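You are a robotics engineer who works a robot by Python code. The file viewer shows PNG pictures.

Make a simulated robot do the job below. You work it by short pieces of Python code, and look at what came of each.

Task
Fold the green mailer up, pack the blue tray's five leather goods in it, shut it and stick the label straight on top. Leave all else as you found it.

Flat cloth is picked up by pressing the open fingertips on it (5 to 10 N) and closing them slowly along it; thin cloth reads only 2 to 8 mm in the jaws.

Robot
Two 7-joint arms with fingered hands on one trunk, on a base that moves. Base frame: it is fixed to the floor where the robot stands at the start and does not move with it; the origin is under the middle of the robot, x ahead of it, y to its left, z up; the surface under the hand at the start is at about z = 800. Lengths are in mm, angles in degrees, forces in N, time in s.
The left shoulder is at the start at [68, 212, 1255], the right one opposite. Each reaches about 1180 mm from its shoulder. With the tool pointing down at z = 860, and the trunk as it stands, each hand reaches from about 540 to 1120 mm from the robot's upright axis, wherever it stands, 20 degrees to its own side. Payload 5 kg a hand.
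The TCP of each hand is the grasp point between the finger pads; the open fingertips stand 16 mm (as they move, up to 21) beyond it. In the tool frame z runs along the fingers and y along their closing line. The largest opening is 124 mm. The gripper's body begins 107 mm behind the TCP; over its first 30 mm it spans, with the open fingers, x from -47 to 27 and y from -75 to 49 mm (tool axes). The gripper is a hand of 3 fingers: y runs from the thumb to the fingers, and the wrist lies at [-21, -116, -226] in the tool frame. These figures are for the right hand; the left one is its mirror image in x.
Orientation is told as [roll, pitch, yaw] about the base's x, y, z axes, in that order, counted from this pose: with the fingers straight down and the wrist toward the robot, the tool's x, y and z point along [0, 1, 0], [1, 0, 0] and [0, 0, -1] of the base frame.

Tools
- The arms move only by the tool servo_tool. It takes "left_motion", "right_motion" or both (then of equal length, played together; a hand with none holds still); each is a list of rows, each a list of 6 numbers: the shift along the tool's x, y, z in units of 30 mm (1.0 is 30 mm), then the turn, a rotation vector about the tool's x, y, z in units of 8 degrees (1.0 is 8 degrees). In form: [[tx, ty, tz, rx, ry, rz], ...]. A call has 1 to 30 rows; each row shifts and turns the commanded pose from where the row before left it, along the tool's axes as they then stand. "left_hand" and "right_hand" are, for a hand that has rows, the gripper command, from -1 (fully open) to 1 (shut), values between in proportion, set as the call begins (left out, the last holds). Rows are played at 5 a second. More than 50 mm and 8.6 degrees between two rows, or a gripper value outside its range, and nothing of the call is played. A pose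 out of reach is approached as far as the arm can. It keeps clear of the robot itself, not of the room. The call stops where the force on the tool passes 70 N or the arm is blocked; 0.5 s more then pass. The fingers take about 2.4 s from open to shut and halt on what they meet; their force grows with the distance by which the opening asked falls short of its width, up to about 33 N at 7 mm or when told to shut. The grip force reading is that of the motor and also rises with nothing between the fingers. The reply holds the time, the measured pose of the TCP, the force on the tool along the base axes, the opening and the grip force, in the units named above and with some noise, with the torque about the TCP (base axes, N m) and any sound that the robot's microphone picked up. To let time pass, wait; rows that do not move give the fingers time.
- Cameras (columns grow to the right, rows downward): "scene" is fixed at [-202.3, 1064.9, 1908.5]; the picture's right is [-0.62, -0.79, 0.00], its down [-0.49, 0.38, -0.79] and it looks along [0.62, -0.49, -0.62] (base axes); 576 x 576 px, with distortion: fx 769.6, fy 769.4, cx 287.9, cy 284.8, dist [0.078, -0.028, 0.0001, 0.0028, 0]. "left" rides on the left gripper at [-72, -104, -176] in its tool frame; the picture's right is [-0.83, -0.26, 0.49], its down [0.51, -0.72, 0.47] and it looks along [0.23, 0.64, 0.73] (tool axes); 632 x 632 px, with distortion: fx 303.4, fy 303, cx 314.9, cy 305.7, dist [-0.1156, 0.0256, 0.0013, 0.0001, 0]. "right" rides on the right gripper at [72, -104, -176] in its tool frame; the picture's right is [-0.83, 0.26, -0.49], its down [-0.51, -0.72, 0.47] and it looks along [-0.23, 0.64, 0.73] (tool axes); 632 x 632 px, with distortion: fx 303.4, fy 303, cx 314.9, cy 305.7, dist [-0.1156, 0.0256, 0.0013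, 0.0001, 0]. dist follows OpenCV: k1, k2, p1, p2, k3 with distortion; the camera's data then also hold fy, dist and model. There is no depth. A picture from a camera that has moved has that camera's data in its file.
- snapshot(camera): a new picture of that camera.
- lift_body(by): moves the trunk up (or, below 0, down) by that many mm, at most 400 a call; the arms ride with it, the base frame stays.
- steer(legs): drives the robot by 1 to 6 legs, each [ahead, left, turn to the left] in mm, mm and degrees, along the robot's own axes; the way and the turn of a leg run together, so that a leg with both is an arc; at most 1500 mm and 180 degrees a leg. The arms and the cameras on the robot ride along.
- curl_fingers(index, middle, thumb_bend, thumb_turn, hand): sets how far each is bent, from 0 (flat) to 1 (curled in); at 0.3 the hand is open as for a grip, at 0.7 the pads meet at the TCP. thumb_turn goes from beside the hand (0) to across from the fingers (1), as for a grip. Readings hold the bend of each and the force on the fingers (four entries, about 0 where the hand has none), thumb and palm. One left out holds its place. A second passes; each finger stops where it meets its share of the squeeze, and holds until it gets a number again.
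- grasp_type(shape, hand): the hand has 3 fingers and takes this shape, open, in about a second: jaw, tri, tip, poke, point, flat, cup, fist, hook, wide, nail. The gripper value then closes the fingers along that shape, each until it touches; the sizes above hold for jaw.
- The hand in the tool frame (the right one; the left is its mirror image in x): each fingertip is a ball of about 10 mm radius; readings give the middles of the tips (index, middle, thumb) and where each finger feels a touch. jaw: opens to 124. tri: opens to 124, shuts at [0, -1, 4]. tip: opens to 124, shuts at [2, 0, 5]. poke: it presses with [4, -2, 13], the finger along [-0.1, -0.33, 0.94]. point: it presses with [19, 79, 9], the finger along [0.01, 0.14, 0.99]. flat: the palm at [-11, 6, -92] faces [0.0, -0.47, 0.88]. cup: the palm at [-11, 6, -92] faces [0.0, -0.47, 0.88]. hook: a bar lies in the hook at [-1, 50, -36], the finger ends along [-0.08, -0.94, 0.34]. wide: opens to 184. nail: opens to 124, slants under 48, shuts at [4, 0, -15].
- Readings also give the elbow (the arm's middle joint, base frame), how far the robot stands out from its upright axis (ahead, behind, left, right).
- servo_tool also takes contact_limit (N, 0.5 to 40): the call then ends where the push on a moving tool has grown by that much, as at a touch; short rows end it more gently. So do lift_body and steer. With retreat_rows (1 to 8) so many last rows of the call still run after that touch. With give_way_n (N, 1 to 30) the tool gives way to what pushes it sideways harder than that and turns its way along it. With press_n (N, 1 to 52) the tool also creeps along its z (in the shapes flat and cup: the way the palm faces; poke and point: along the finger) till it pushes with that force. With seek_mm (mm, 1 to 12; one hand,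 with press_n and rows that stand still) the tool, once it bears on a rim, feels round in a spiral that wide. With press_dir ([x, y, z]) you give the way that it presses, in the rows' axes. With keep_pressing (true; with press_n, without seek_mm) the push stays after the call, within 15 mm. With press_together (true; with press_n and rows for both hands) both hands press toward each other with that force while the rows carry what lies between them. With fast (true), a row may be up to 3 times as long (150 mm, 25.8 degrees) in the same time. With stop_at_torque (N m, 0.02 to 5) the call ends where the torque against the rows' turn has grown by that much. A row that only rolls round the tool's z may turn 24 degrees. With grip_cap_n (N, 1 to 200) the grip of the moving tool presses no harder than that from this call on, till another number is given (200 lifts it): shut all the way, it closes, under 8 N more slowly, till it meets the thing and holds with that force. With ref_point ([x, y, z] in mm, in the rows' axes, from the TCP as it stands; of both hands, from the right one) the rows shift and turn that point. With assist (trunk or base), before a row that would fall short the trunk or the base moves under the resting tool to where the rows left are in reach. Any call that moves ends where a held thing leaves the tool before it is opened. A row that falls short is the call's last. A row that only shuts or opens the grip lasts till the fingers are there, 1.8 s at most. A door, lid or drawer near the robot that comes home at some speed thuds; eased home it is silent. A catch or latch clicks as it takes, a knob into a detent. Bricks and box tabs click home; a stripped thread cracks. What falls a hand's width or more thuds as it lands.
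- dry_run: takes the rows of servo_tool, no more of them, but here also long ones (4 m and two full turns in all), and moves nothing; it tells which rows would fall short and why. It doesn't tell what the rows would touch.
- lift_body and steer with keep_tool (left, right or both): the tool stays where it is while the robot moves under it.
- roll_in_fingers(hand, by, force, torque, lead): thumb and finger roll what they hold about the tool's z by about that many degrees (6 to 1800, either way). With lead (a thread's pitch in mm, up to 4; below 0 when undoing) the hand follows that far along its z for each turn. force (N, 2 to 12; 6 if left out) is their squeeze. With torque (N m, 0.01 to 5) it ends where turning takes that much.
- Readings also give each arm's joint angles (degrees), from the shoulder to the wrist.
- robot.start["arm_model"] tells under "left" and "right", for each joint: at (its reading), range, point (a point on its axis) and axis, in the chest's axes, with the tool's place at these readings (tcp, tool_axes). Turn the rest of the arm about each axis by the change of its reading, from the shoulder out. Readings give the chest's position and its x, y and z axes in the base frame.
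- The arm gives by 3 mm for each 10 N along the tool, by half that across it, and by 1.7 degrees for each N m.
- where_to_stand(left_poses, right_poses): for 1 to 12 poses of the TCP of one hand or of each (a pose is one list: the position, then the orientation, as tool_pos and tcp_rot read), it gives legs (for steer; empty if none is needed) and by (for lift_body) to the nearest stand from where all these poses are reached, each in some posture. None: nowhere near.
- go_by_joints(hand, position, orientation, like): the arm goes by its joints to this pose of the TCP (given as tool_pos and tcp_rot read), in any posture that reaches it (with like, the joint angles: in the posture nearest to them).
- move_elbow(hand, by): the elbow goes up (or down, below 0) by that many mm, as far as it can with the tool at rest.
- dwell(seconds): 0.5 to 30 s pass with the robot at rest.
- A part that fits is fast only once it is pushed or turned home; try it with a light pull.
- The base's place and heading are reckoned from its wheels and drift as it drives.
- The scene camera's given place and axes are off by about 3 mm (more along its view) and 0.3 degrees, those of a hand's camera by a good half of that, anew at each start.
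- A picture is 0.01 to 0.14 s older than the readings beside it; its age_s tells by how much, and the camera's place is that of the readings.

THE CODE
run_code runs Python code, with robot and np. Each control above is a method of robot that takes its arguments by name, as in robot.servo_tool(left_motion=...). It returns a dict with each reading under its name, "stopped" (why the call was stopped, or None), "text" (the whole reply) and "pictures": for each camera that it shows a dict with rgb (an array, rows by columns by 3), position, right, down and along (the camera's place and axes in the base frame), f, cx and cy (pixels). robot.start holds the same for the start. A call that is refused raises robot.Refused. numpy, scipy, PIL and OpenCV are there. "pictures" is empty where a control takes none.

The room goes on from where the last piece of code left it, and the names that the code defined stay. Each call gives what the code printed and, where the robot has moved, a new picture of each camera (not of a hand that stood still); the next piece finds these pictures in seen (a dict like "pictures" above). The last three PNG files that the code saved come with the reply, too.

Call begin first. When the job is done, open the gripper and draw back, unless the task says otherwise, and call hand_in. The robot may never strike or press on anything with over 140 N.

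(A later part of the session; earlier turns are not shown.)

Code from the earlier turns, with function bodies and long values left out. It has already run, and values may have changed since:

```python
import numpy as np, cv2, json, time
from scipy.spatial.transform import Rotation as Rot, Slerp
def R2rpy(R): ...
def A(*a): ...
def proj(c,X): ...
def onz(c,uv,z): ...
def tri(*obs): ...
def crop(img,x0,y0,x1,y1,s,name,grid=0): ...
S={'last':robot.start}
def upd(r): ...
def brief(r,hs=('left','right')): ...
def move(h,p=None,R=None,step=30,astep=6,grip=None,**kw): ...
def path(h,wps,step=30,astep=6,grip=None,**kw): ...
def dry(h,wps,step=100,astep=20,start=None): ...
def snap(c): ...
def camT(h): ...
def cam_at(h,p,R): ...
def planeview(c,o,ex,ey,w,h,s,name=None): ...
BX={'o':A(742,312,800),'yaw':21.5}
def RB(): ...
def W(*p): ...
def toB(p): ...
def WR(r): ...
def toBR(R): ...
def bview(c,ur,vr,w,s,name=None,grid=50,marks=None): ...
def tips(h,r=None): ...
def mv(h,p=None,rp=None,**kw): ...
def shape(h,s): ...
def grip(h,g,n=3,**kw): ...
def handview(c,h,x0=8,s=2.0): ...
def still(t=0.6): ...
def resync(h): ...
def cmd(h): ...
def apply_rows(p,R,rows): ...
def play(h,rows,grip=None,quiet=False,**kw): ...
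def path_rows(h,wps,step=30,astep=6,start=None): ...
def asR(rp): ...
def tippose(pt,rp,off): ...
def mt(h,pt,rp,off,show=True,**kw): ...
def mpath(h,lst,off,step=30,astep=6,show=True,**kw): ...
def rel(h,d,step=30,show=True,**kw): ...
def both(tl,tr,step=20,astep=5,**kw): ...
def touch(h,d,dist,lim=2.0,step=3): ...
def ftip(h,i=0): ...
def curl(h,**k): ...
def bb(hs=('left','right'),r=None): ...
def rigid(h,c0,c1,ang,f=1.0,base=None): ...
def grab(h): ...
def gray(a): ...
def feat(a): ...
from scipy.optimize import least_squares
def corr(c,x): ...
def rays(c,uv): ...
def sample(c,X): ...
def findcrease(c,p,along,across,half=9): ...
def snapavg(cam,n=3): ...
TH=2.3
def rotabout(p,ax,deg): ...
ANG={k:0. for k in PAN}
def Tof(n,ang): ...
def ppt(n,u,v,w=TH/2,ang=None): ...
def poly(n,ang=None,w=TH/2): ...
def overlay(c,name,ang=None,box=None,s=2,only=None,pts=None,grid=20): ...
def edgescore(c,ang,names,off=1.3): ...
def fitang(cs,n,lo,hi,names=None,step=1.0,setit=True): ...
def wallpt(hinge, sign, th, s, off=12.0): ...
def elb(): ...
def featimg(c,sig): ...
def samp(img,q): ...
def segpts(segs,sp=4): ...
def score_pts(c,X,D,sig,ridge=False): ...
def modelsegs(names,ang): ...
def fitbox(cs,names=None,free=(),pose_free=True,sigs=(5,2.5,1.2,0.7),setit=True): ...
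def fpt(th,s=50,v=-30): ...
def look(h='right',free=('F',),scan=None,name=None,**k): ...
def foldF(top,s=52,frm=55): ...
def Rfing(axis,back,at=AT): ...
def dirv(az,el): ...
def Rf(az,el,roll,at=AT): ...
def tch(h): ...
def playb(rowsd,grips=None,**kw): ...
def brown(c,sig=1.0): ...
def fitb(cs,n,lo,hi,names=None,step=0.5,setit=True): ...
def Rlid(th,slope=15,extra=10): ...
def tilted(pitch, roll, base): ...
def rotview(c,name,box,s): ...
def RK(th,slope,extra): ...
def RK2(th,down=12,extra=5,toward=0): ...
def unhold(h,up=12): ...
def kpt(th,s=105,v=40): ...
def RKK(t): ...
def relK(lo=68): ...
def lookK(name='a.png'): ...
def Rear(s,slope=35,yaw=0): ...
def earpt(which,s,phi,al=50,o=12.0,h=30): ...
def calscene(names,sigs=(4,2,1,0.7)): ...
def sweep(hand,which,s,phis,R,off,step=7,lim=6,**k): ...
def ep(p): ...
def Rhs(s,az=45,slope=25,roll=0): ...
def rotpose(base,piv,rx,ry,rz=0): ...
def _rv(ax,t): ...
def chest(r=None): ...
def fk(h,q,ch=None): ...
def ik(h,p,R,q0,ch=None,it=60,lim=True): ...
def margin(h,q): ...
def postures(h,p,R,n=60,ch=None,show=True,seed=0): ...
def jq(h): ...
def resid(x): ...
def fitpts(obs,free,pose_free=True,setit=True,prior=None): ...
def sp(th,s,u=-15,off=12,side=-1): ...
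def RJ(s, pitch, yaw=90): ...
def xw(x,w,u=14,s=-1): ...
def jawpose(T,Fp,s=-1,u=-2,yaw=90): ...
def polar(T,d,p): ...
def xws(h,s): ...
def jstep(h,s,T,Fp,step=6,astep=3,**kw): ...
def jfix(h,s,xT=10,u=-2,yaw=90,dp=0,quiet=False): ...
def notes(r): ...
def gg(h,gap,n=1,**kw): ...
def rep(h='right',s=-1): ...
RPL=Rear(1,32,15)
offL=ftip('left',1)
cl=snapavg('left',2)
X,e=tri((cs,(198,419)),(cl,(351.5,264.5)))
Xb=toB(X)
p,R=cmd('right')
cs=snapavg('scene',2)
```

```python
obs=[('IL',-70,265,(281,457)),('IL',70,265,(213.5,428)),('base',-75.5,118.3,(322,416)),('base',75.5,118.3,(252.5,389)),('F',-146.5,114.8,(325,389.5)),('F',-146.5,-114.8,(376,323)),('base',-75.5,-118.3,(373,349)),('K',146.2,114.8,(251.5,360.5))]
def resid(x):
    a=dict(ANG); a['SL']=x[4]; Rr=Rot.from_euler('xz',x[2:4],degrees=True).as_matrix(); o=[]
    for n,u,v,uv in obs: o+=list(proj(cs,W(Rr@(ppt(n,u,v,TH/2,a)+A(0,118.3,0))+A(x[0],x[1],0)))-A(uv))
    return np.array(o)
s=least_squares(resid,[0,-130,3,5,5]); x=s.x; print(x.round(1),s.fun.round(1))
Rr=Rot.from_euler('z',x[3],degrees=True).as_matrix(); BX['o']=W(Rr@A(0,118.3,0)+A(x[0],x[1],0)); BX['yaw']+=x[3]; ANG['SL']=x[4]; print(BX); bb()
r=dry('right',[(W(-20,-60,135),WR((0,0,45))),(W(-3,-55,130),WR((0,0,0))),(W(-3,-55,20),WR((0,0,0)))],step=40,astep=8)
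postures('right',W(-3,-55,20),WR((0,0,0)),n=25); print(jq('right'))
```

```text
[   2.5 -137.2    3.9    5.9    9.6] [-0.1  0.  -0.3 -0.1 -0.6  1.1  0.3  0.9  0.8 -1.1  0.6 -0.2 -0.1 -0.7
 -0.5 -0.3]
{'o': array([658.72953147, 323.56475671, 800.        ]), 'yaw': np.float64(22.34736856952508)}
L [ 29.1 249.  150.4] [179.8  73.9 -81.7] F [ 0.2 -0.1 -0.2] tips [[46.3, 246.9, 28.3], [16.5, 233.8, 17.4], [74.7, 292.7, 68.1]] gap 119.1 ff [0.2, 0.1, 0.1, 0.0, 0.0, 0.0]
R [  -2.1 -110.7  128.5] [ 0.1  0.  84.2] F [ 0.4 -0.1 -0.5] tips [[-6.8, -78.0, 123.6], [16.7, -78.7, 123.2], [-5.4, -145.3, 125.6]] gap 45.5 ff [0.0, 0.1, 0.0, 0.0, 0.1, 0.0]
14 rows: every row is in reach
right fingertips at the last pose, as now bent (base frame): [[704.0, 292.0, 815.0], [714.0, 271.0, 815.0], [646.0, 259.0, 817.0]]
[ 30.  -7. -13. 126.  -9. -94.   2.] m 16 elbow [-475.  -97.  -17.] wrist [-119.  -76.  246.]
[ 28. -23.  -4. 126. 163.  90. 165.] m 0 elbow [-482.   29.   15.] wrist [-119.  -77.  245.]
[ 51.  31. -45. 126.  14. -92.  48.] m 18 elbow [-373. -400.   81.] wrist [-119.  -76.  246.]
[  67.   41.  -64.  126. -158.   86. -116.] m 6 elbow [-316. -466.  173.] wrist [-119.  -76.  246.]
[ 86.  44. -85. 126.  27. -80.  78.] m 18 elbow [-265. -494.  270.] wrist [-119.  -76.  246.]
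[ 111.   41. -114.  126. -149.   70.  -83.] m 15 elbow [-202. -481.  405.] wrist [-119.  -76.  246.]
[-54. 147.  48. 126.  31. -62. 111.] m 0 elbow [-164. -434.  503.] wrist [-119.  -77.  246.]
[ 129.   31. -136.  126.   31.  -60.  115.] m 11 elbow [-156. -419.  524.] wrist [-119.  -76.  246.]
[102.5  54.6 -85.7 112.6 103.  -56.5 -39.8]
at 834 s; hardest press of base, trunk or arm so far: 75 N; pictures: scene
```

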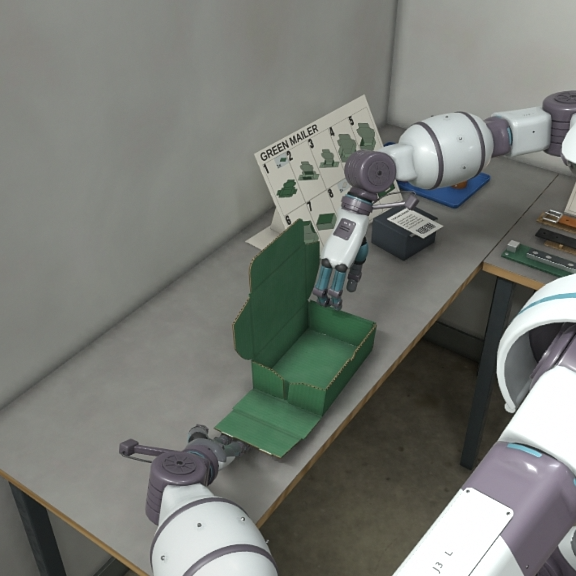

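```python
path('right',[(W(-20,-70,140),WR((0,0,45))),(W(-3,-52,130),WR((0,0,0)))],step=20,astep=6,quiet=True); bb('right'); elb()
mv('right',(-3,-52,30),(0,0,0),step=15)
mv('right',(-3,-52,22),(0,0,0),step=2)
r=play('right',[[0]*6]*8,quiet=True,press_n=18,keep_pressing=True); bb(); elb()
cs=snapavg('scene',2); cr=snapavg('right',2)
ANG.update(SL=14,rL=4,IL=4)
fitbox([cr],['base','F','K','lid','wL'],free=['F','K'],sigs=(2.5,1.2,0.7))
overlay(cr,'r.png',s=1.4); overlay(cs,'s.png',box=(150,250,400,500),s=3.5)
```

```text
R [ -1.6 -52.7 130.5] [-0.1  0.1  0.1] F [ 0.4 -0.1 -0.4] tips [[30.4, -44.7, 125.5], [32.1, -68.1, 125.2], [-36.4, -53.0, 127.7]] gap 45.5 ff [0.1, 0.0, 0.0, 0.0, 0.0, 0.1]
elbows [-396.  714.  312.] [-237. -502.  349.]
R [ -2.  -52.1  30.8] [-0.2  0.2  0.2] F [ 0.1 -0.2 -0.3] tips [[30.0, -44.1, 25.8], [31.7, -67.4, 25.4], [-36.8, -52.4, 28.0]] gap 45.5 ff [0.0, 0.1, 0.0, 0.0, 0.1, 0.1]
R [ -2.9 -52.1  22.5] [-0.1 -0.2  0.2] F [ 0.4 -0.6  1.2] tips [[29.1, -44.0, 17.7], [30.9, -67.4, 17.3], [-37.6, -52.4, 19.5]] gap 45.8 ff [1.5, 0.0, 0.0, 0.0, 0.1, 0.0]
L [ 28.8 248.2 151.3] [179.9  74.  -81.4] F [ 0.3  0.5 -1.2] tips [[45.2, 247.8, 28.0], [16.3, 233.3, 18.3], [74.3, 292.3, 69.1]] gap 119.1 ff [0.5, 0.2, 0.0, 0.0, 0.0, 0.0]
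R [ -2.6 -50.9  18.9] [0.2 0.2 0.2] F [-0.4 -0.  16.8] tips [[29.4, -42.8, 13.9], [31.1, -66.2, 13.4], [-37.1, -50.9, 15.4]] gap 44.8 ff [4.9, 0.9, 0.0, 0.0, 11.9, 0.0]
elbows [-396.  712.  311.] [-250. -492.  293.]
fit (array([1.8, 1. ]), np.float64(-0.16)) {'F': 84.3, 'K': 85.8} score 103.5
at 843 s; hardest press of base, trunk or arm so far: 75 N; pictures: scene, right, r.png, s.png
```

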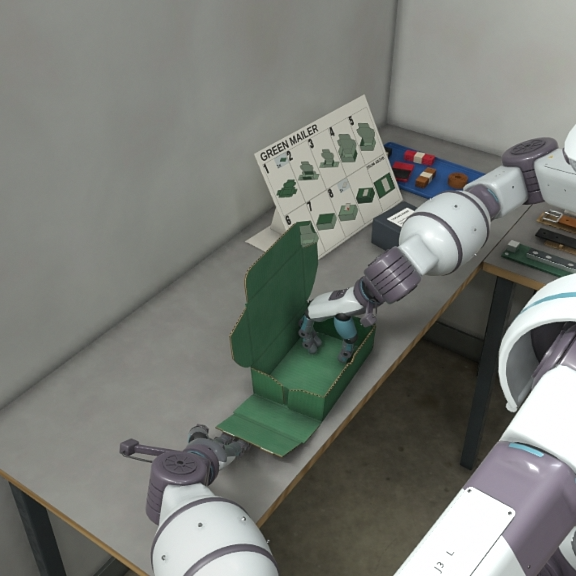

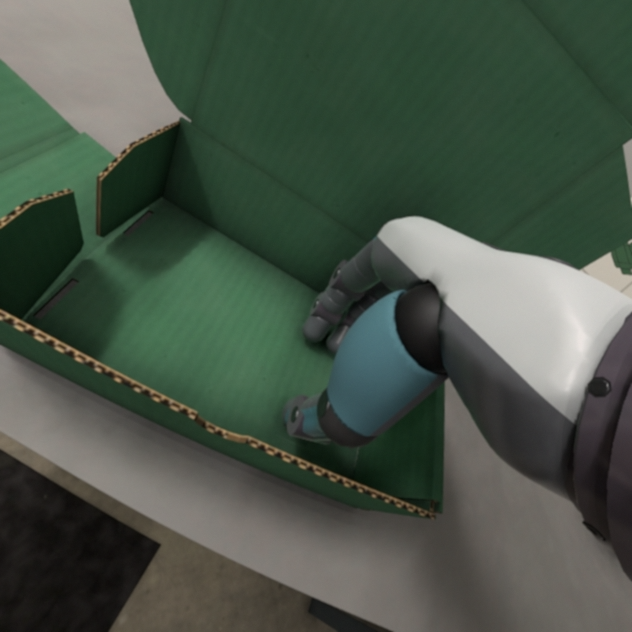

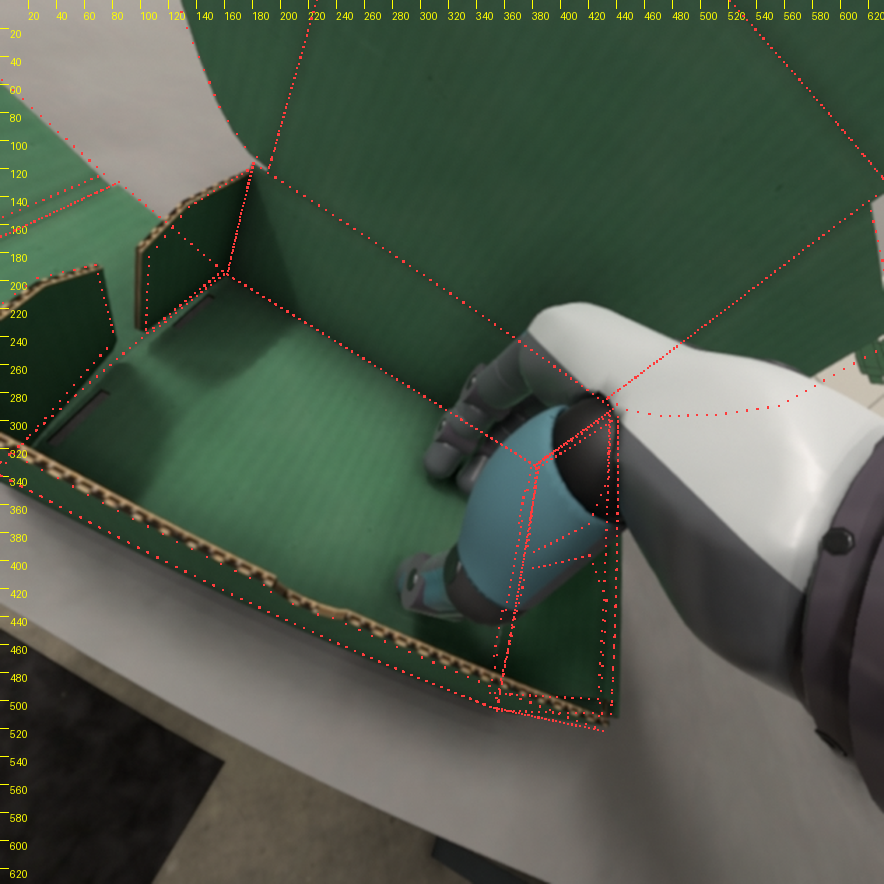

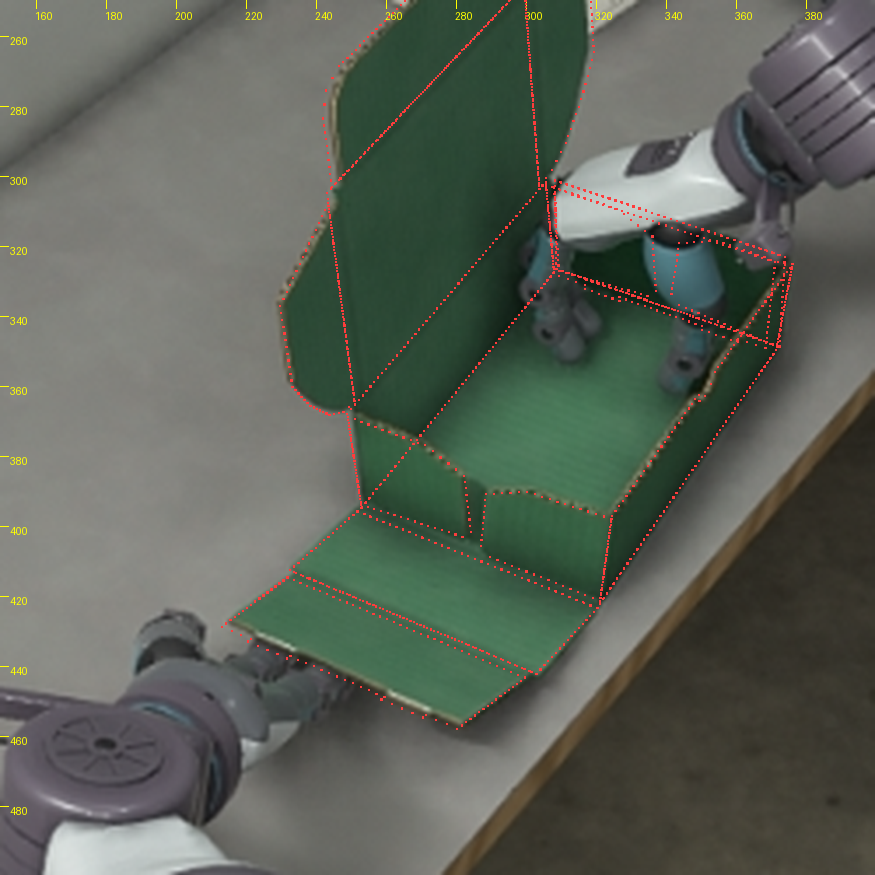

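```python
resync('left'); RPL=RB().T@cmd('left')[1]; offL=A(14.6,131,-24)
spl=lambda th,s,u=-8: sp(th,s,u,12,1)
mpath('left',[(spl(18,106,12),RPL),(spl(28,100,6),RPL),(spl(40,98,0),RPL),(spl(50,97,-4),RPL),(spl(60,97),RPL),(spl(70,97),RPL),(spl(80,97),RPL),((-8,130,100),RPL),((-8,120,106),RPL)],offL,step=6); print(tch('left')); bb('right')
cr=snapavg('right',1); a=dict(ANG); a.update(SL=90,rL=8,IL=8); overlay(cr,'r.png',ang=a,s=1.4)
mpath('left',[((-8,150,115),RPL),((-8,235,135),RPL),((-20,280,210),RPL)],offL,step=12); elb(); print(jq('left'))
```

```text
L [  4.  135.3 236.5] [-179.8   74.4  -81.2] F [-0.2  2.5  0.4] tips [[20.2, 134.2, 114.9], [-8.6, 122.1, 102.5], [49.5, 180.0, 154.6]] gap 119.1 ff [0.0, 1.9, 0.0, 0.0, 0.0, 0.0]
['left_touch: [-, [15.6, 134.4, -18.0], -]']
R [ -3.8 -51.6  18.7] [0.2 0.2 0.7] F [ 0.5 -1.  17.6] tips [[28.7, -43.2, 14.3], [30.0, -66.5, 13.2], [-38.3, -51.9, 15.2]] gap 46.6 ff [4.9, 0.7, 0.1, 0.0, 11.3, 0.0]
L [ -8.2 295.8 340.4] [-179.8   74.2  -80.9] F [ 0.1 -0.5  0. ] tips [[8.0, 294.3, 218.8], [-20.6, 281.1, 208.1], [37.1, 340.4, 258.4]] gap 119.1 ff [0.0, 0.1, 0.0, 0.0, 0.1, 0.0]
elbows [-445.  738.  505.] [-252. -496.  292.]
[ 45.1  97.4 -32.3 120.  164.3 -46.4  89.4]
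at 854 s; hardest press of base, trunk or arm so far: 75 N; pictures: scene, left, r.png
```

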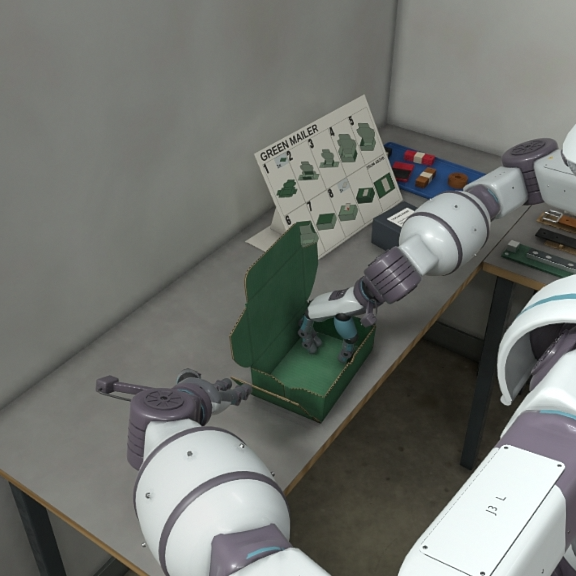

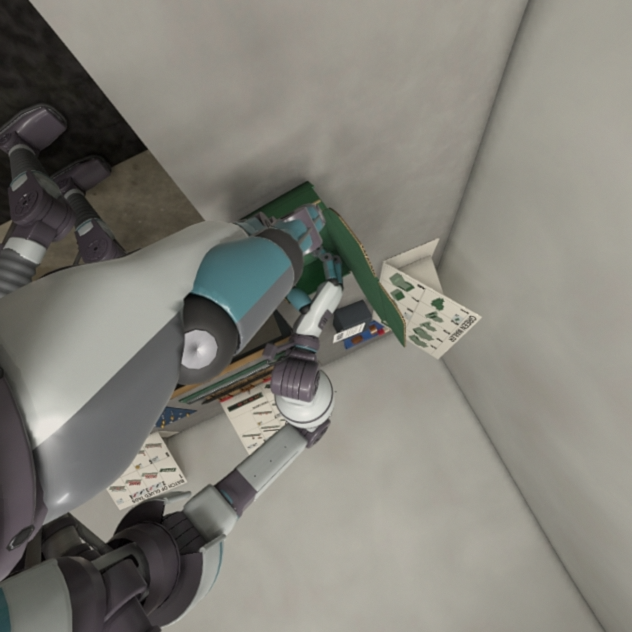

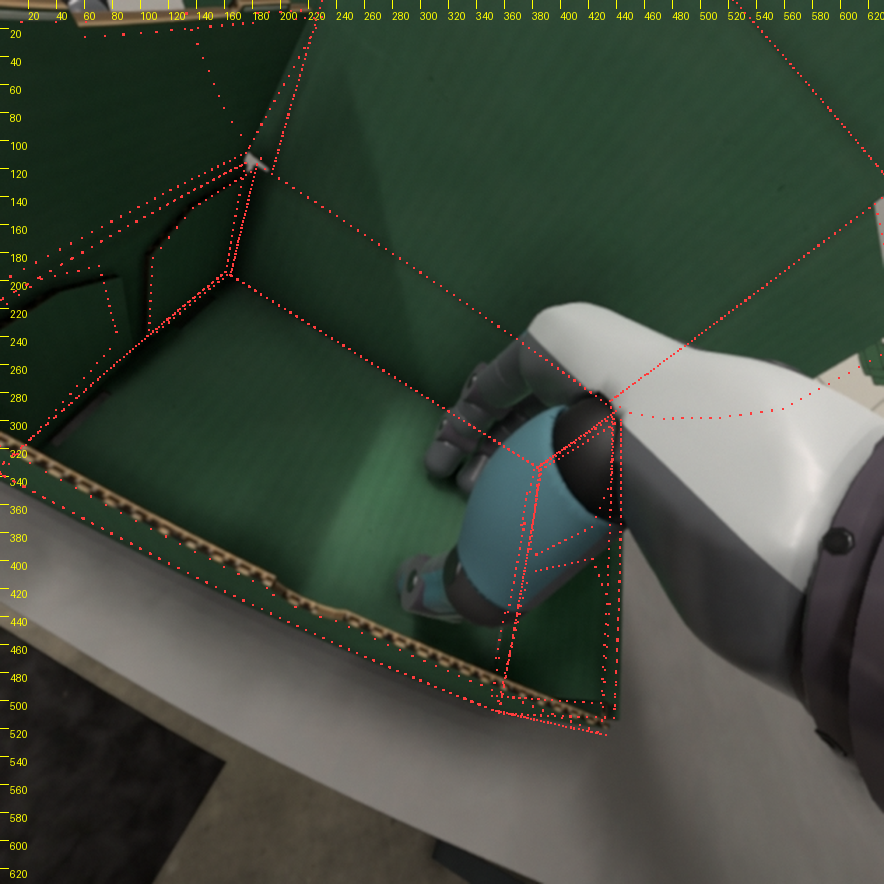

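```python
tp=tippose((-10,270,210),RJ(1,5,80),offL)
q,ok=ik('left',*tp,[55,75,-40,110,120,-65,-60]); print(q.round(),ok,toB(fk('left',q)[2][3]).round())
r=upd(robot.go_by_joints(hand='left',position=[float(x) for x in tp[0]],orientation=[float(x) for x in R2rpy(tp[1])],like=[float(x) for x in q])); resync('left'); bb(); print(jq('left'))
offL=ftip('left',1)
xl=lambda x,w: xw(x,w,14,1)
mpath('left',[(xl(118,150),RJ(1,20,74)),(xl(115,110),RJ(1,25,72)),(xl(95,95),RJ(1,25,72))],offL,step=20); elb()
mpath('left',[(xl(x,w),RJ(1,p,y)) for x,w,p,y in ((72,93,25,72),(52,105,25,72),(32,115,25,72),(8,122,25,72),(-15,125,22,74),(-28,119,19,75),(-39,110,15,76),(-47,99,10,77),(-51,88,5,78))],offL,step=5,astep=2); print(tch('left')); bb('right')
cr=snapavg('right',1); a=dict(ANG); a.update(SL=91,rL=44,IL=44); overlay(cr,'r.png',ang=a,s=1.4)
```

```text
[ 52.  92. -36. 118. 124. -55. -62.] True [-434.  737.  463.]
L [-47.1 394.5 173.9] [  0.2  -5.2 -80.1] F [ 0.2 -0.7 -0.7] tips [[-42.9, 278.5, 213.7], [-10.7, 270.9, 209.6], [-87.2, 323.2, 237.7]] gap 119.1 ff [0.0, 0.0, 0.0, 0.0, 0.0, 0.1]
R [ -2.6 -52.6  19.1] [ 0.5 -0.2  0.3] F [-0.1 -2.  19.7] tips [[29.2, -43.9, 13.5], [30.5, -68.1, 14.5], [-37.2, -52.6, 15.5]] gap 43.5 ff [8.7, 0.0, 0.1, 0.0, 10.0, 0.0]
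[ 53.8  92.4 -37.7 118.1 124.1 -54.8 -62.1]
L [-33.3 310.4  20. ] [ -0.1 -24.9 -72. ] F [ 0.3 -1.4  0.4] tips [[-18.8, 215.4, 96.3], [14.3, 211.7, 96.7], [-70.5, 258.3, 101.7]] gap 119.1 ff [0.1, 0.0, 0.1, 0.0, 0.0, 0.0]
elbows [-412.  726.  368.] [-252. -496.  292.]
L [-25.2 189.9  54.2] [  0.   -5.3 -78. ] F [0.4 0.8 1.6] tips [[-16.7, 74.3, 94.3], [16.2, 67.8, 89.1], [-62.5, 117.3, 118.3]] gap 119.1 ff [0.1, 2.1, 0.0, 0.0, 0.0, 0.0]
['left_touch: [-, [14.2, 131.3, -15.6], -]']
R [ -3.6 -52.4  19.4] [0.3 0.  0.4] F [ 0.5 -1.5 17.9] tips [[28.8, -42.9, 14.5], [28.1, -68.2, 14.4], [-37.1, -52.9, 15.1]] gap 45.0 ff [6.5, 0.0, 0.0, 0.0, 11.8, 0.1]
at 869 s; hardest press of base, trunk or arm so far: 75 N; pictures: scene, left, r.png
```

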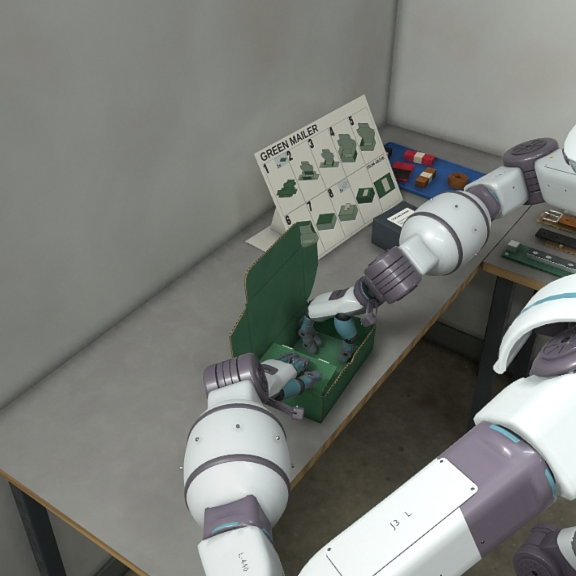

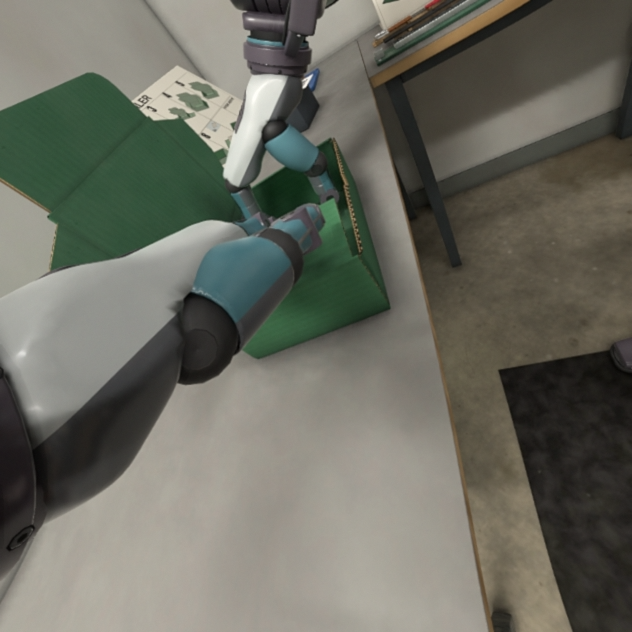

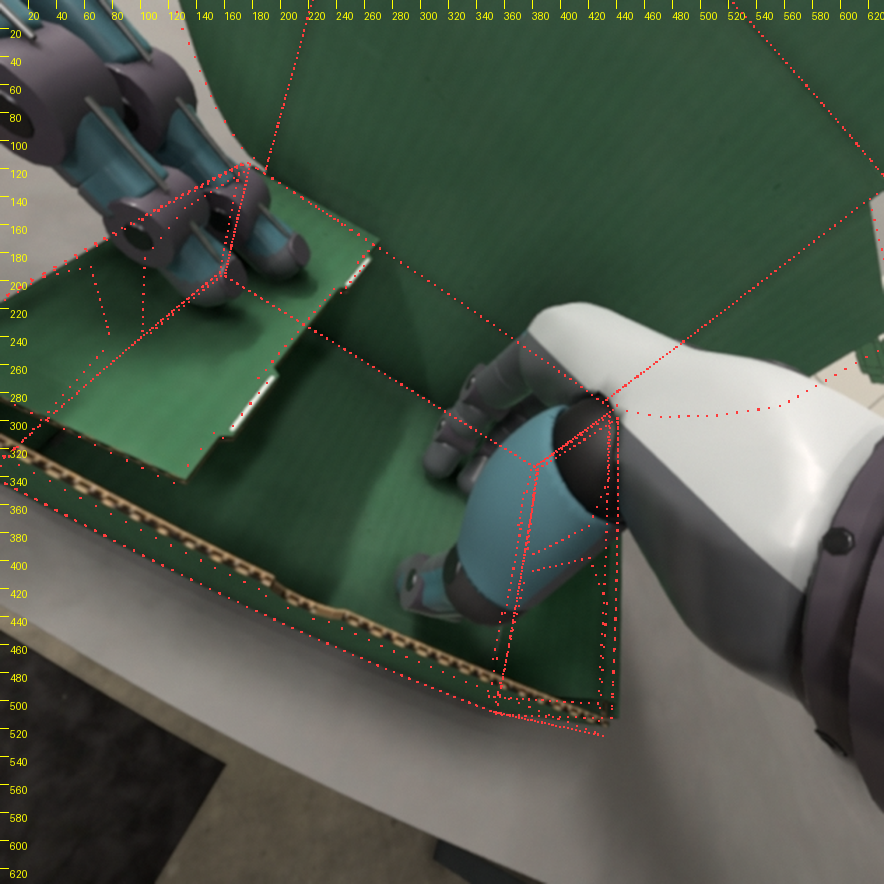

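```python
mpath('left',[(xl(x,w),RJ(1,p,y)) for x,w,p,y in ((-53,75,-2,80),(-52,63,-9,82),(-49,54,-14,83),(-46,48,-17,84))],offL,step=4,astep=2); print(tch('left'))
cr=snapavg('right',1); a=dict(ANG); a.update(SL=91,rL=66,IL=66); overlay(cr,'r.png',ang=a,box=(0,50,316,366),s=2.5)
mpath('left',[(xl(x,w),RJ(1,p,y)) for x,w,p,y in ((-50,62,-9,82),(-51,75,-2,80),(-44,100,10,80),(-30,125,15,80),(-15,150,15,80),(-5,200,15,80),(25,220,15,80))],offL,step=8,astep=3); bb('right')
shape('left','jaw')
cl=snapavg('left',2); cr=snapavg('right',2)
ANG.update(SL=67,rL=41,IL=41,eKL=89,eFL=89); print(fitb([cr,cl],'F',80,95,['F']))
overlay(cr,'r2.png',box=(0,0,316,366),s=2.5)
```

```text
L [-13.9 200.8  65.1] [  0.1  16.6 -83.9] F [ 0.  -1.8  2.3] tips [[-17.8, 77.7, 60.5], [15.5, 71.0, 51.0], [-56.5, 113.2, 100.9]] gap 119.1 ff [0.0, 2.4, 0.0, 0.0, 0.0, 0.1]
['left_touch: [-, [15.7, 128.4, -16.0], -]']
L [-21.2 258.8 163.1] [ -0.1 -14.8 -80.1] F [-0.3 -0.2  0.1] tips [[-19.6, 151.0, 222.8], [14.7, 143.1, 219.9], [-63.0, 198.9, 236.9]] gap 119.1 ff [0.0, 0.1, 0.0, 0.1, 0.0, 0.1]
R [ -3.7 -52.   19.2] [ 0.5 -0.1  0.4] F [-0.5 -1.3 18.3] tips [[29.5, -43.7, 13.8], [28.5, -66.6, 13.6], [-37.2, -52.5, 14.8]] gap 46.0 ff [4.9, 2.4, 0.1, 0.0, 11.1, 0.0]
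('F', 86.5, 8.3, -1.28)
at 879 s; hardest press of base, trunk or arm so far: 75 N; pictures: scene, left, r.png, r2.png
```

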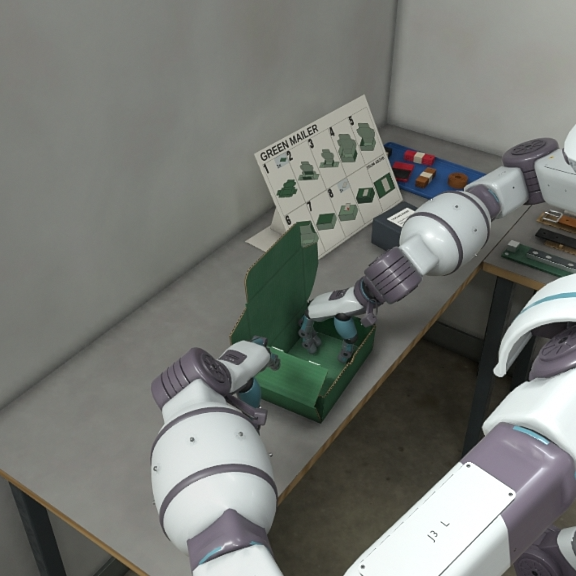

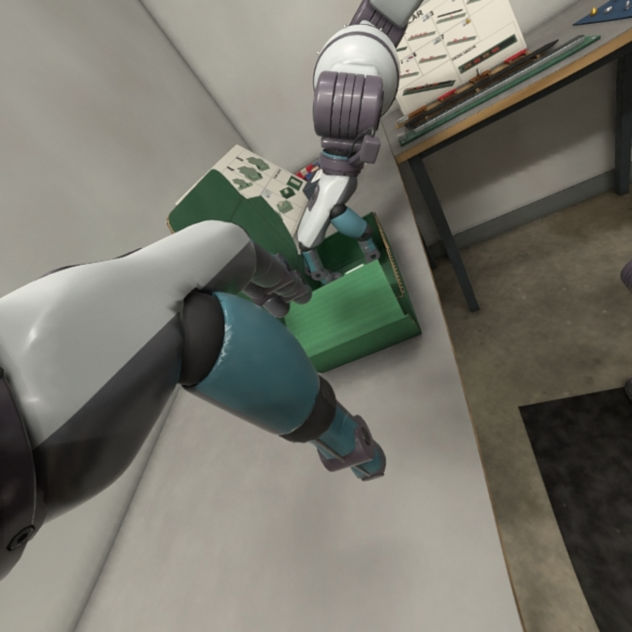

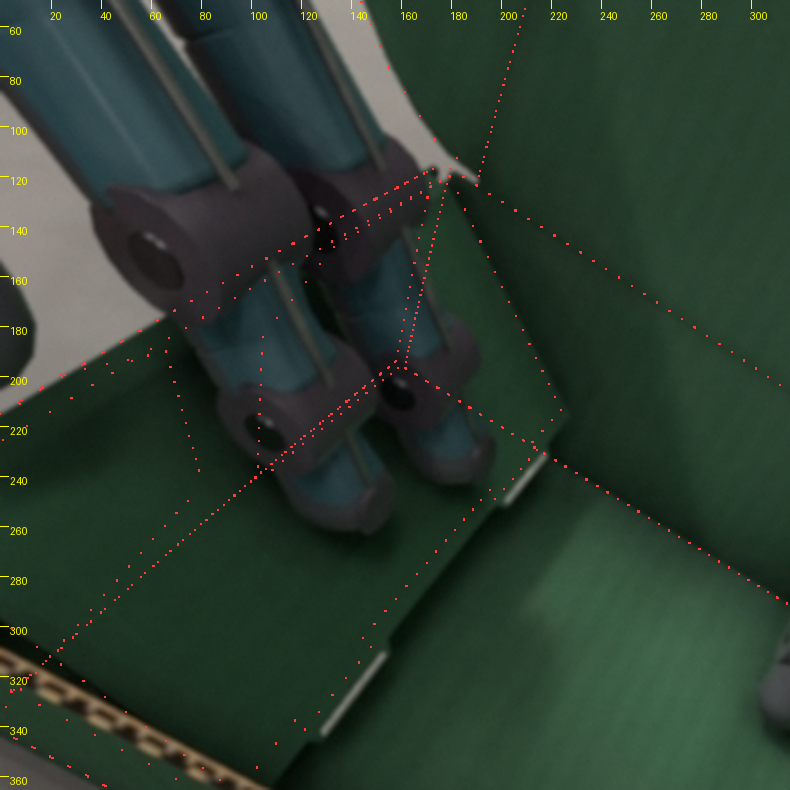

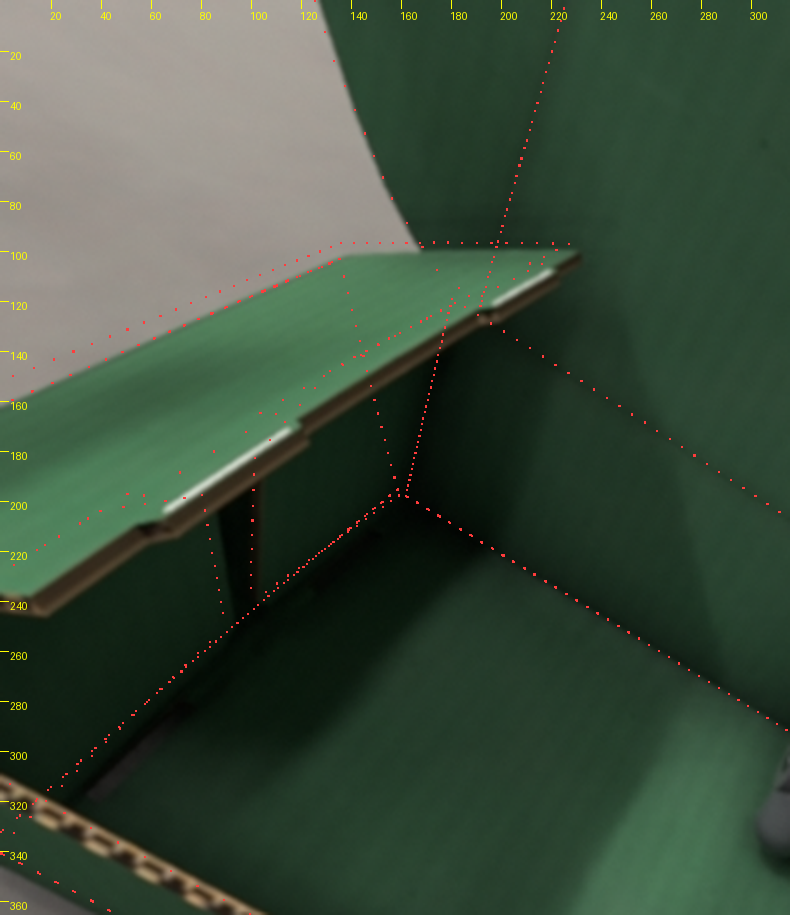

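```python
def repl(): rep('left',1)
resync('left')
P,R,g,p,d=jawpose((62,110),polar((62,110),122,48),1)
move('left',P,R,grip=g,step=20,quiet=True,grip_cap_n=14); elb()
jstep('left',1,(55,45),polar((55,45),122,48),step=15); elb()
jstep('left',1,(10.5,45),polar((10.5,45),122,50),step=5)
b=S['last']['left_bend'][0]; print(S['last']['left_bend'])
for b in (0.44,0.50,0.55,0.60):
    r=curl('left',index=b,middle=b); jfix('left',1,xT=10.5)
elb(); repl()
cr=snapavg('right',1); a=dict(ANG); a.update(SL=90,rL=46,IL=46); overlay(cr,'r.png',ang=a,box=(0,0,316,366),s=2.5)
```

```text
elbows [-327.  659.  246.] [-251. -497.  290.]
p48 d122 [[-11.6, -27.2, 134.4], [12.6, -28.1, 134.9], [-3.4, 55.7, 43.5]] F [ 0.4 -0.3  0. ] gap 103.9 ff [0.1, 0.0, 0.0, 0.0, 0.0, 0.0] 
elbows [-339.  636.  200.] [-253. -498.  290.]
p50 d122 [[-11.0, -68.5, 137.9], [13.2, -69.3, 138.5], [-1.0, 12.2, 44.8]] F [-0.1  0.8  0.1] gap 103.0 ff [0.0, 0.1, 0.1, 0.1, 1.2, 0.0] 
[0.37, 0.37, 0.37, 0.98]
p51 d112 [[-8.6, -62.6, 129.5], [13.8, -62.0, 129.4], [-1.2, 11.0, 45.1]] F [-0.9  0.9 -0.3] gap 97.6 ff [0.0, 0.0, 1.5] stopped in row 1 (right hand): the held thing left the tool; the commanded pose is now the measured one
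p50 d102 [[-10.3, -54.6, 122.1], [13.0, -54.3, 122.3], [-1.1, 11.2, 43.8]] F [0.5 1.3 0.4] gap 88.5 ff [0.0, 0.2, 1.4] 
p48 d95 [[-10.1, -52.3, 115.8], [13.1, -53.0, 116.1], [-0.7, 10.3, 44.9]] F [-0.3  1.3  1. ] gap 80.4 ff [0.0, 0.0, 1.4] 
p45 d87 [[-9.8, -51.4, 105.5], [15.2, -50.8, 105.6], [-0.5, 10.9, 44.2]] F [0.6 2.  0.9] gap 72.8 ff [0.0, 0.0, 1.1] 
elbows [-315.  618.  194.] [-252. -495.  294.]
[0.6, 0.6, 0.39, 0.99] [[-9.8, -51.4, 105.5], [15.2, -50.8, 105.6], [-0.5, 10.9, 44.2]] [0.0, 0.0, 1.1] [0.6 2.  0.9]
at 894 s; hardest press of base, trunk or arm so far: 75 N; pictures: scene, left, r.png
```

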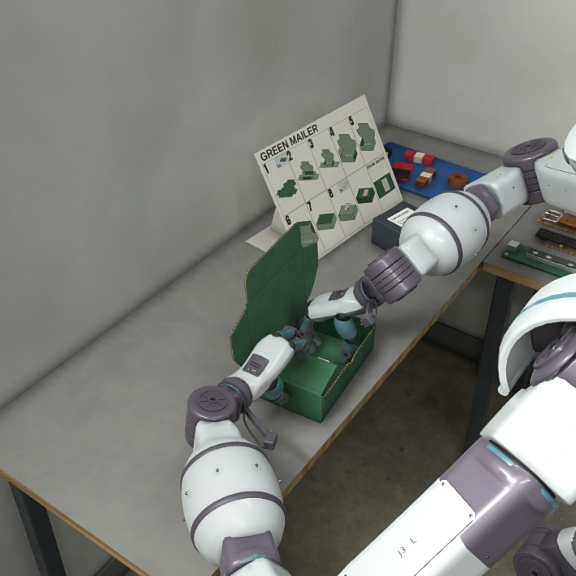

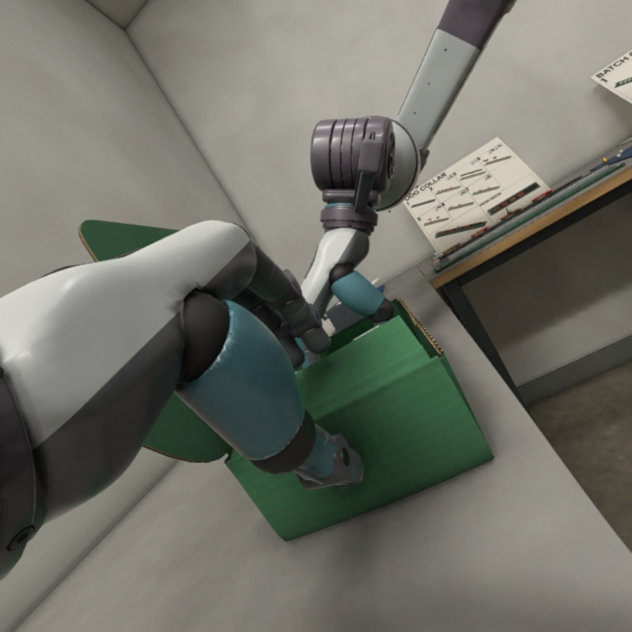

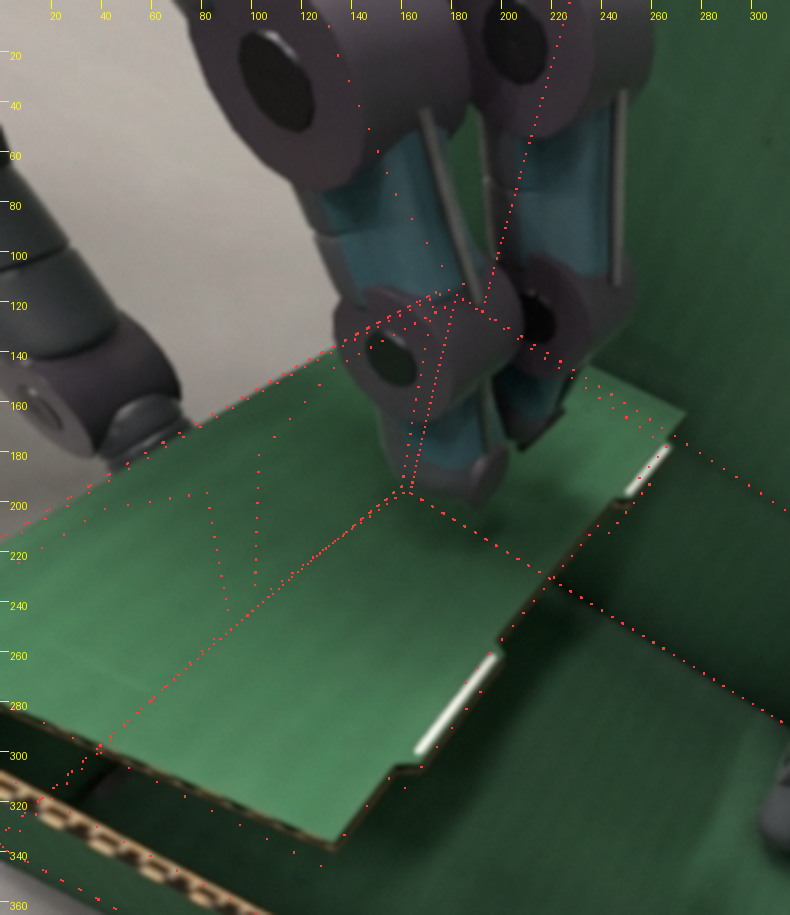

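```python
bb('right'); print([l for l in S['last']['text'].split('\n') if 'press' in l])
tb=0.39
for k in range(7):
    tb+=0.033
    play('left',[[0,-3.5/30,0,0,0,0]],quiet=True)
    r=curl('left',thumb_bend=tb); jfix('left',1,xT=10.5)
repl(); elb()
cr=snapavg('right',1); a=dict(ANG); a.update(SL=90,rL=72,IL=72); overlay(cr,'r.png',ang=a,box=(0,0,316,366),s=2.5)
```

```text
R [ -5.2 -51.1  20.5] [0.4 0.1 0.5] F [-0.8  0.7 18.4] tips [[28.6, -41.2, 15.5], [26.2, -65.7, 15.1], [-38.7, -50.8, 16.3]] gap 46.9 ff [7.4, 0.0, 0.0, 0.0, 10.8, 0.0]
['right_still pressing with: 18', 'hardest press of base, trunk or arm so far: 75 N']
p39 d82 [[-10.5, -51.7, 94.7], [14.5, -51.4, 94.8], [1.2, 9.2, 45.3]] F [ 0.1  4.2 -2.1] gap 64.7 ff [0.1, 0.1, 3.5] 
p31 d76 [[-10.8, -54.4, 83.2], [13.4, -52.8, 84.5], [-2.6, 10.5, 44.7]] F [-0.3 -0.3  1.2] gap 61.3 ff [0.0, 0.7, 0.6] 
p26 d72 [[-11.3, -54.2, 71.4], [14.1, -51.5, 71.8], [-2.2, 8.5, 42.4]] F [0.5 3.5 2.1] gap 54.5 ff [0.1, 0.9, 3.7] 
p15 d64 [[-9.7, -49.7, 56.7], [14.7, -47.0, 56.5], [-1.4, 10.6, 40.0]] F [0.  3.8 3.7] gap 48.1 ff [0.1, 1.9, 4.4] 
p11 d59 [[-9.5, -47.5, 47.1], [14.4, -48.4, 47.1], [-1.6, 9.6, 35.3]] F [-0.9 -0.7  1.8] gap 43.5 ff [1.9, 1.0, 1.4] 
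p7 d53 [[-10.5, -40.5, 41.2], [13.7, -39.4, 41.4], [-2.8, 9.7, 36.0]] F [0.7 2.7 4.3] gap 34.7 ff [1.5, 1.3, 4.9] 
p4 d50 [[-11.2, -38.8, 36.2], [12.8, -39.4, 35.3], [-3.1, 9.5, 31.3]] F [-0.5  1.2  2.4] gap 33.6 ff [1.4, 0.7, 3.1] 
[0.6, 0.59, 0.63, 1.0] [[-11.2, -38.8, 36.2], [12.8, -39.4, 35.3], [-3.1, 9.5, 31.3]] [1.4, 0.7, 3.1] [-0.5  1.2  2.4] 
elbows [-229.  610.  277.] [-252. -493.  295.]
at 917 s; hardest press of base, trunk or arm so far: 75 N; pictures: scene, left, r.png
```

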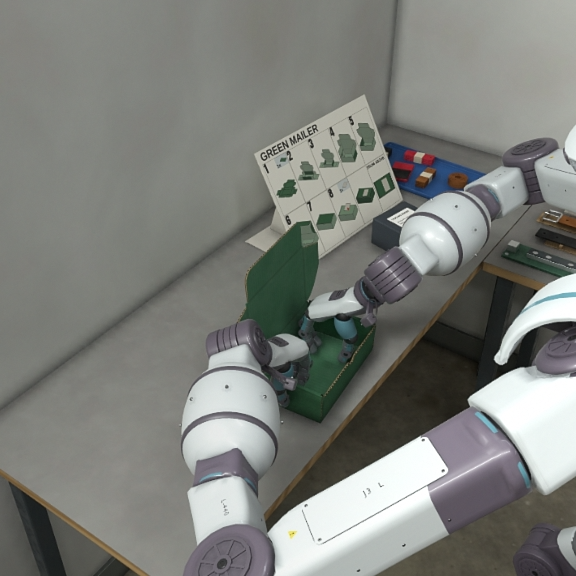

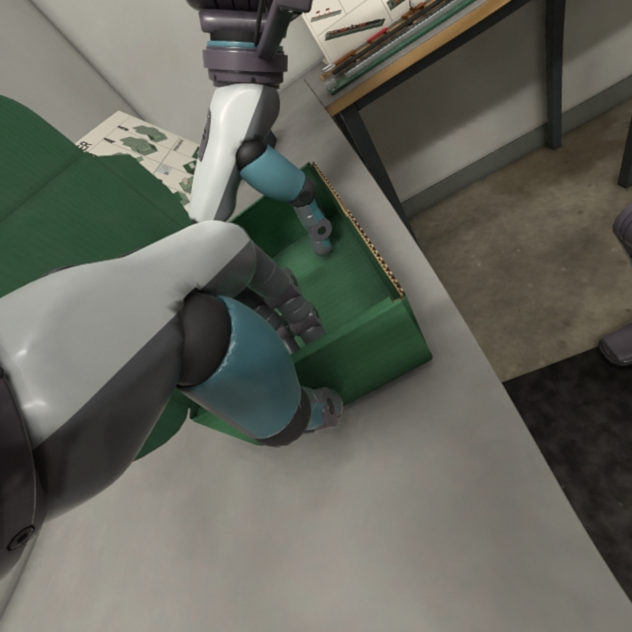

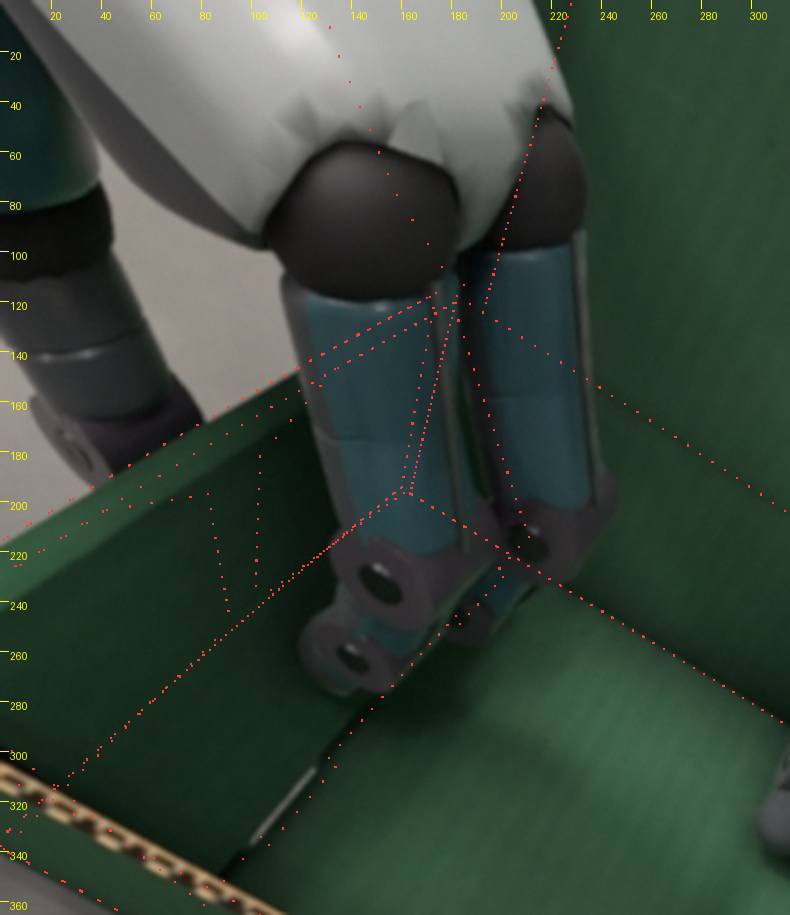

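```python
t=np.array(S['last']['left_fingertips']); th=t[2]
R=RB()@RJ(1,-7,90); P=W(-2,118.3+10.5,29)-R@A(0,th[1],th[2])
r=move('left',P,R,step=3,astep=2,quiet=True,grip_cap_n=30); repl()
for gp,x,p in ((22,-11,-7),(14,-8,-6),(6,-5,-4),(0,-4,-3)):
    r=move('left',W(-2,118.3+x,27.5),RB()@RJ(1,p,90),step=1.2,astep=2,quiet=True,grip=1-gp/62); repl()
r=still(1); repl(); bb()
cr=snapavg('right',2); crop(cr,0,180,200,380,4.4,'r.png',grid=20)
```

```text
[0.57, 0.57, 0.62, 1.0] [[-12.3, -42.7, 32.5], [14.5, -42.1, 30.2], [-2.7, 9.9, 31.5]] [0.0, 1.2, 0.2] [-1.3  0.2  0.1] stopped in row 4 (left hand): the held thing left the tool; the commanded pose is now the measured one
[0.64, 0.62, 0.64, 1.0] [[-10.2, -31.3, 28.9], [15.0, -33.3, 26.6], [-1.9, 9.3, 32.0]] [9.0, 7.0, 16.0] [-1.5  3.1 13.2] 
[0.64, 0.62, 0.65, 1.0] [[-11.0, -30.6, 29.2], [14.3, -31.6, 27.1], [-2.5, 7.4, 32.0]] [17.2, 10.0, 26.5] [-1.8  1.5 12.8] 
[0.64, 0.62, 0.65, 1.0] [[-10.2, -25.6, 27.6], [15.1, -26.6, 25.6], [-1.8, 10.2, 29.7]] [18.1, 9.7, 23.8] [-0.3 -4.1  9.5] 
[0.63, 0.62, 0.66, 1.0] [[-10.1, -26.5, 28.0], [14.9, -25.7, 26.2], [-1.6, 8.0, 31.1]] [17.2, 10.3, 23.1] [-1.1 -2.6 10.2] 
[0.64, 0.62, 0.66, 1.0] [[-11.2, -25.0, 28.3], [16.0, -26.3, 27.3], [-1.4, 8.4, 31.0]] [16.4, 9.1, 23.0] [-0.2 -0.9 10. ] 
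L [ -0.6 113.9  32.2] [ -0.1   2.5 -90.2] F [-0.2 -0.9 10. ] tips [[-11.2, 93.3, 28.3], [16.0, 92.0, 27.3], [-1.4, 126.7, 31.0]] gap 22.7 ff [16.4, 9.1, 0.0, 0.1, 23.0, 0.1]
R [ -4.  -51.6  18.9] [0.6 0.1 0.5] F [-1.2 -0.6 17.3] tips [[29.3, -42.0, 13.8], [28.7, -67.5, 14.2], [-37.8, -51.9, 14.5]] gap 46.6 ff [6.2, 0.1, 0.0, 0.1, 11.1, 0.1]
at 924 s; hardest press of base, trunk or arm so far: 75 N; pictures: scene, left, r.png
```

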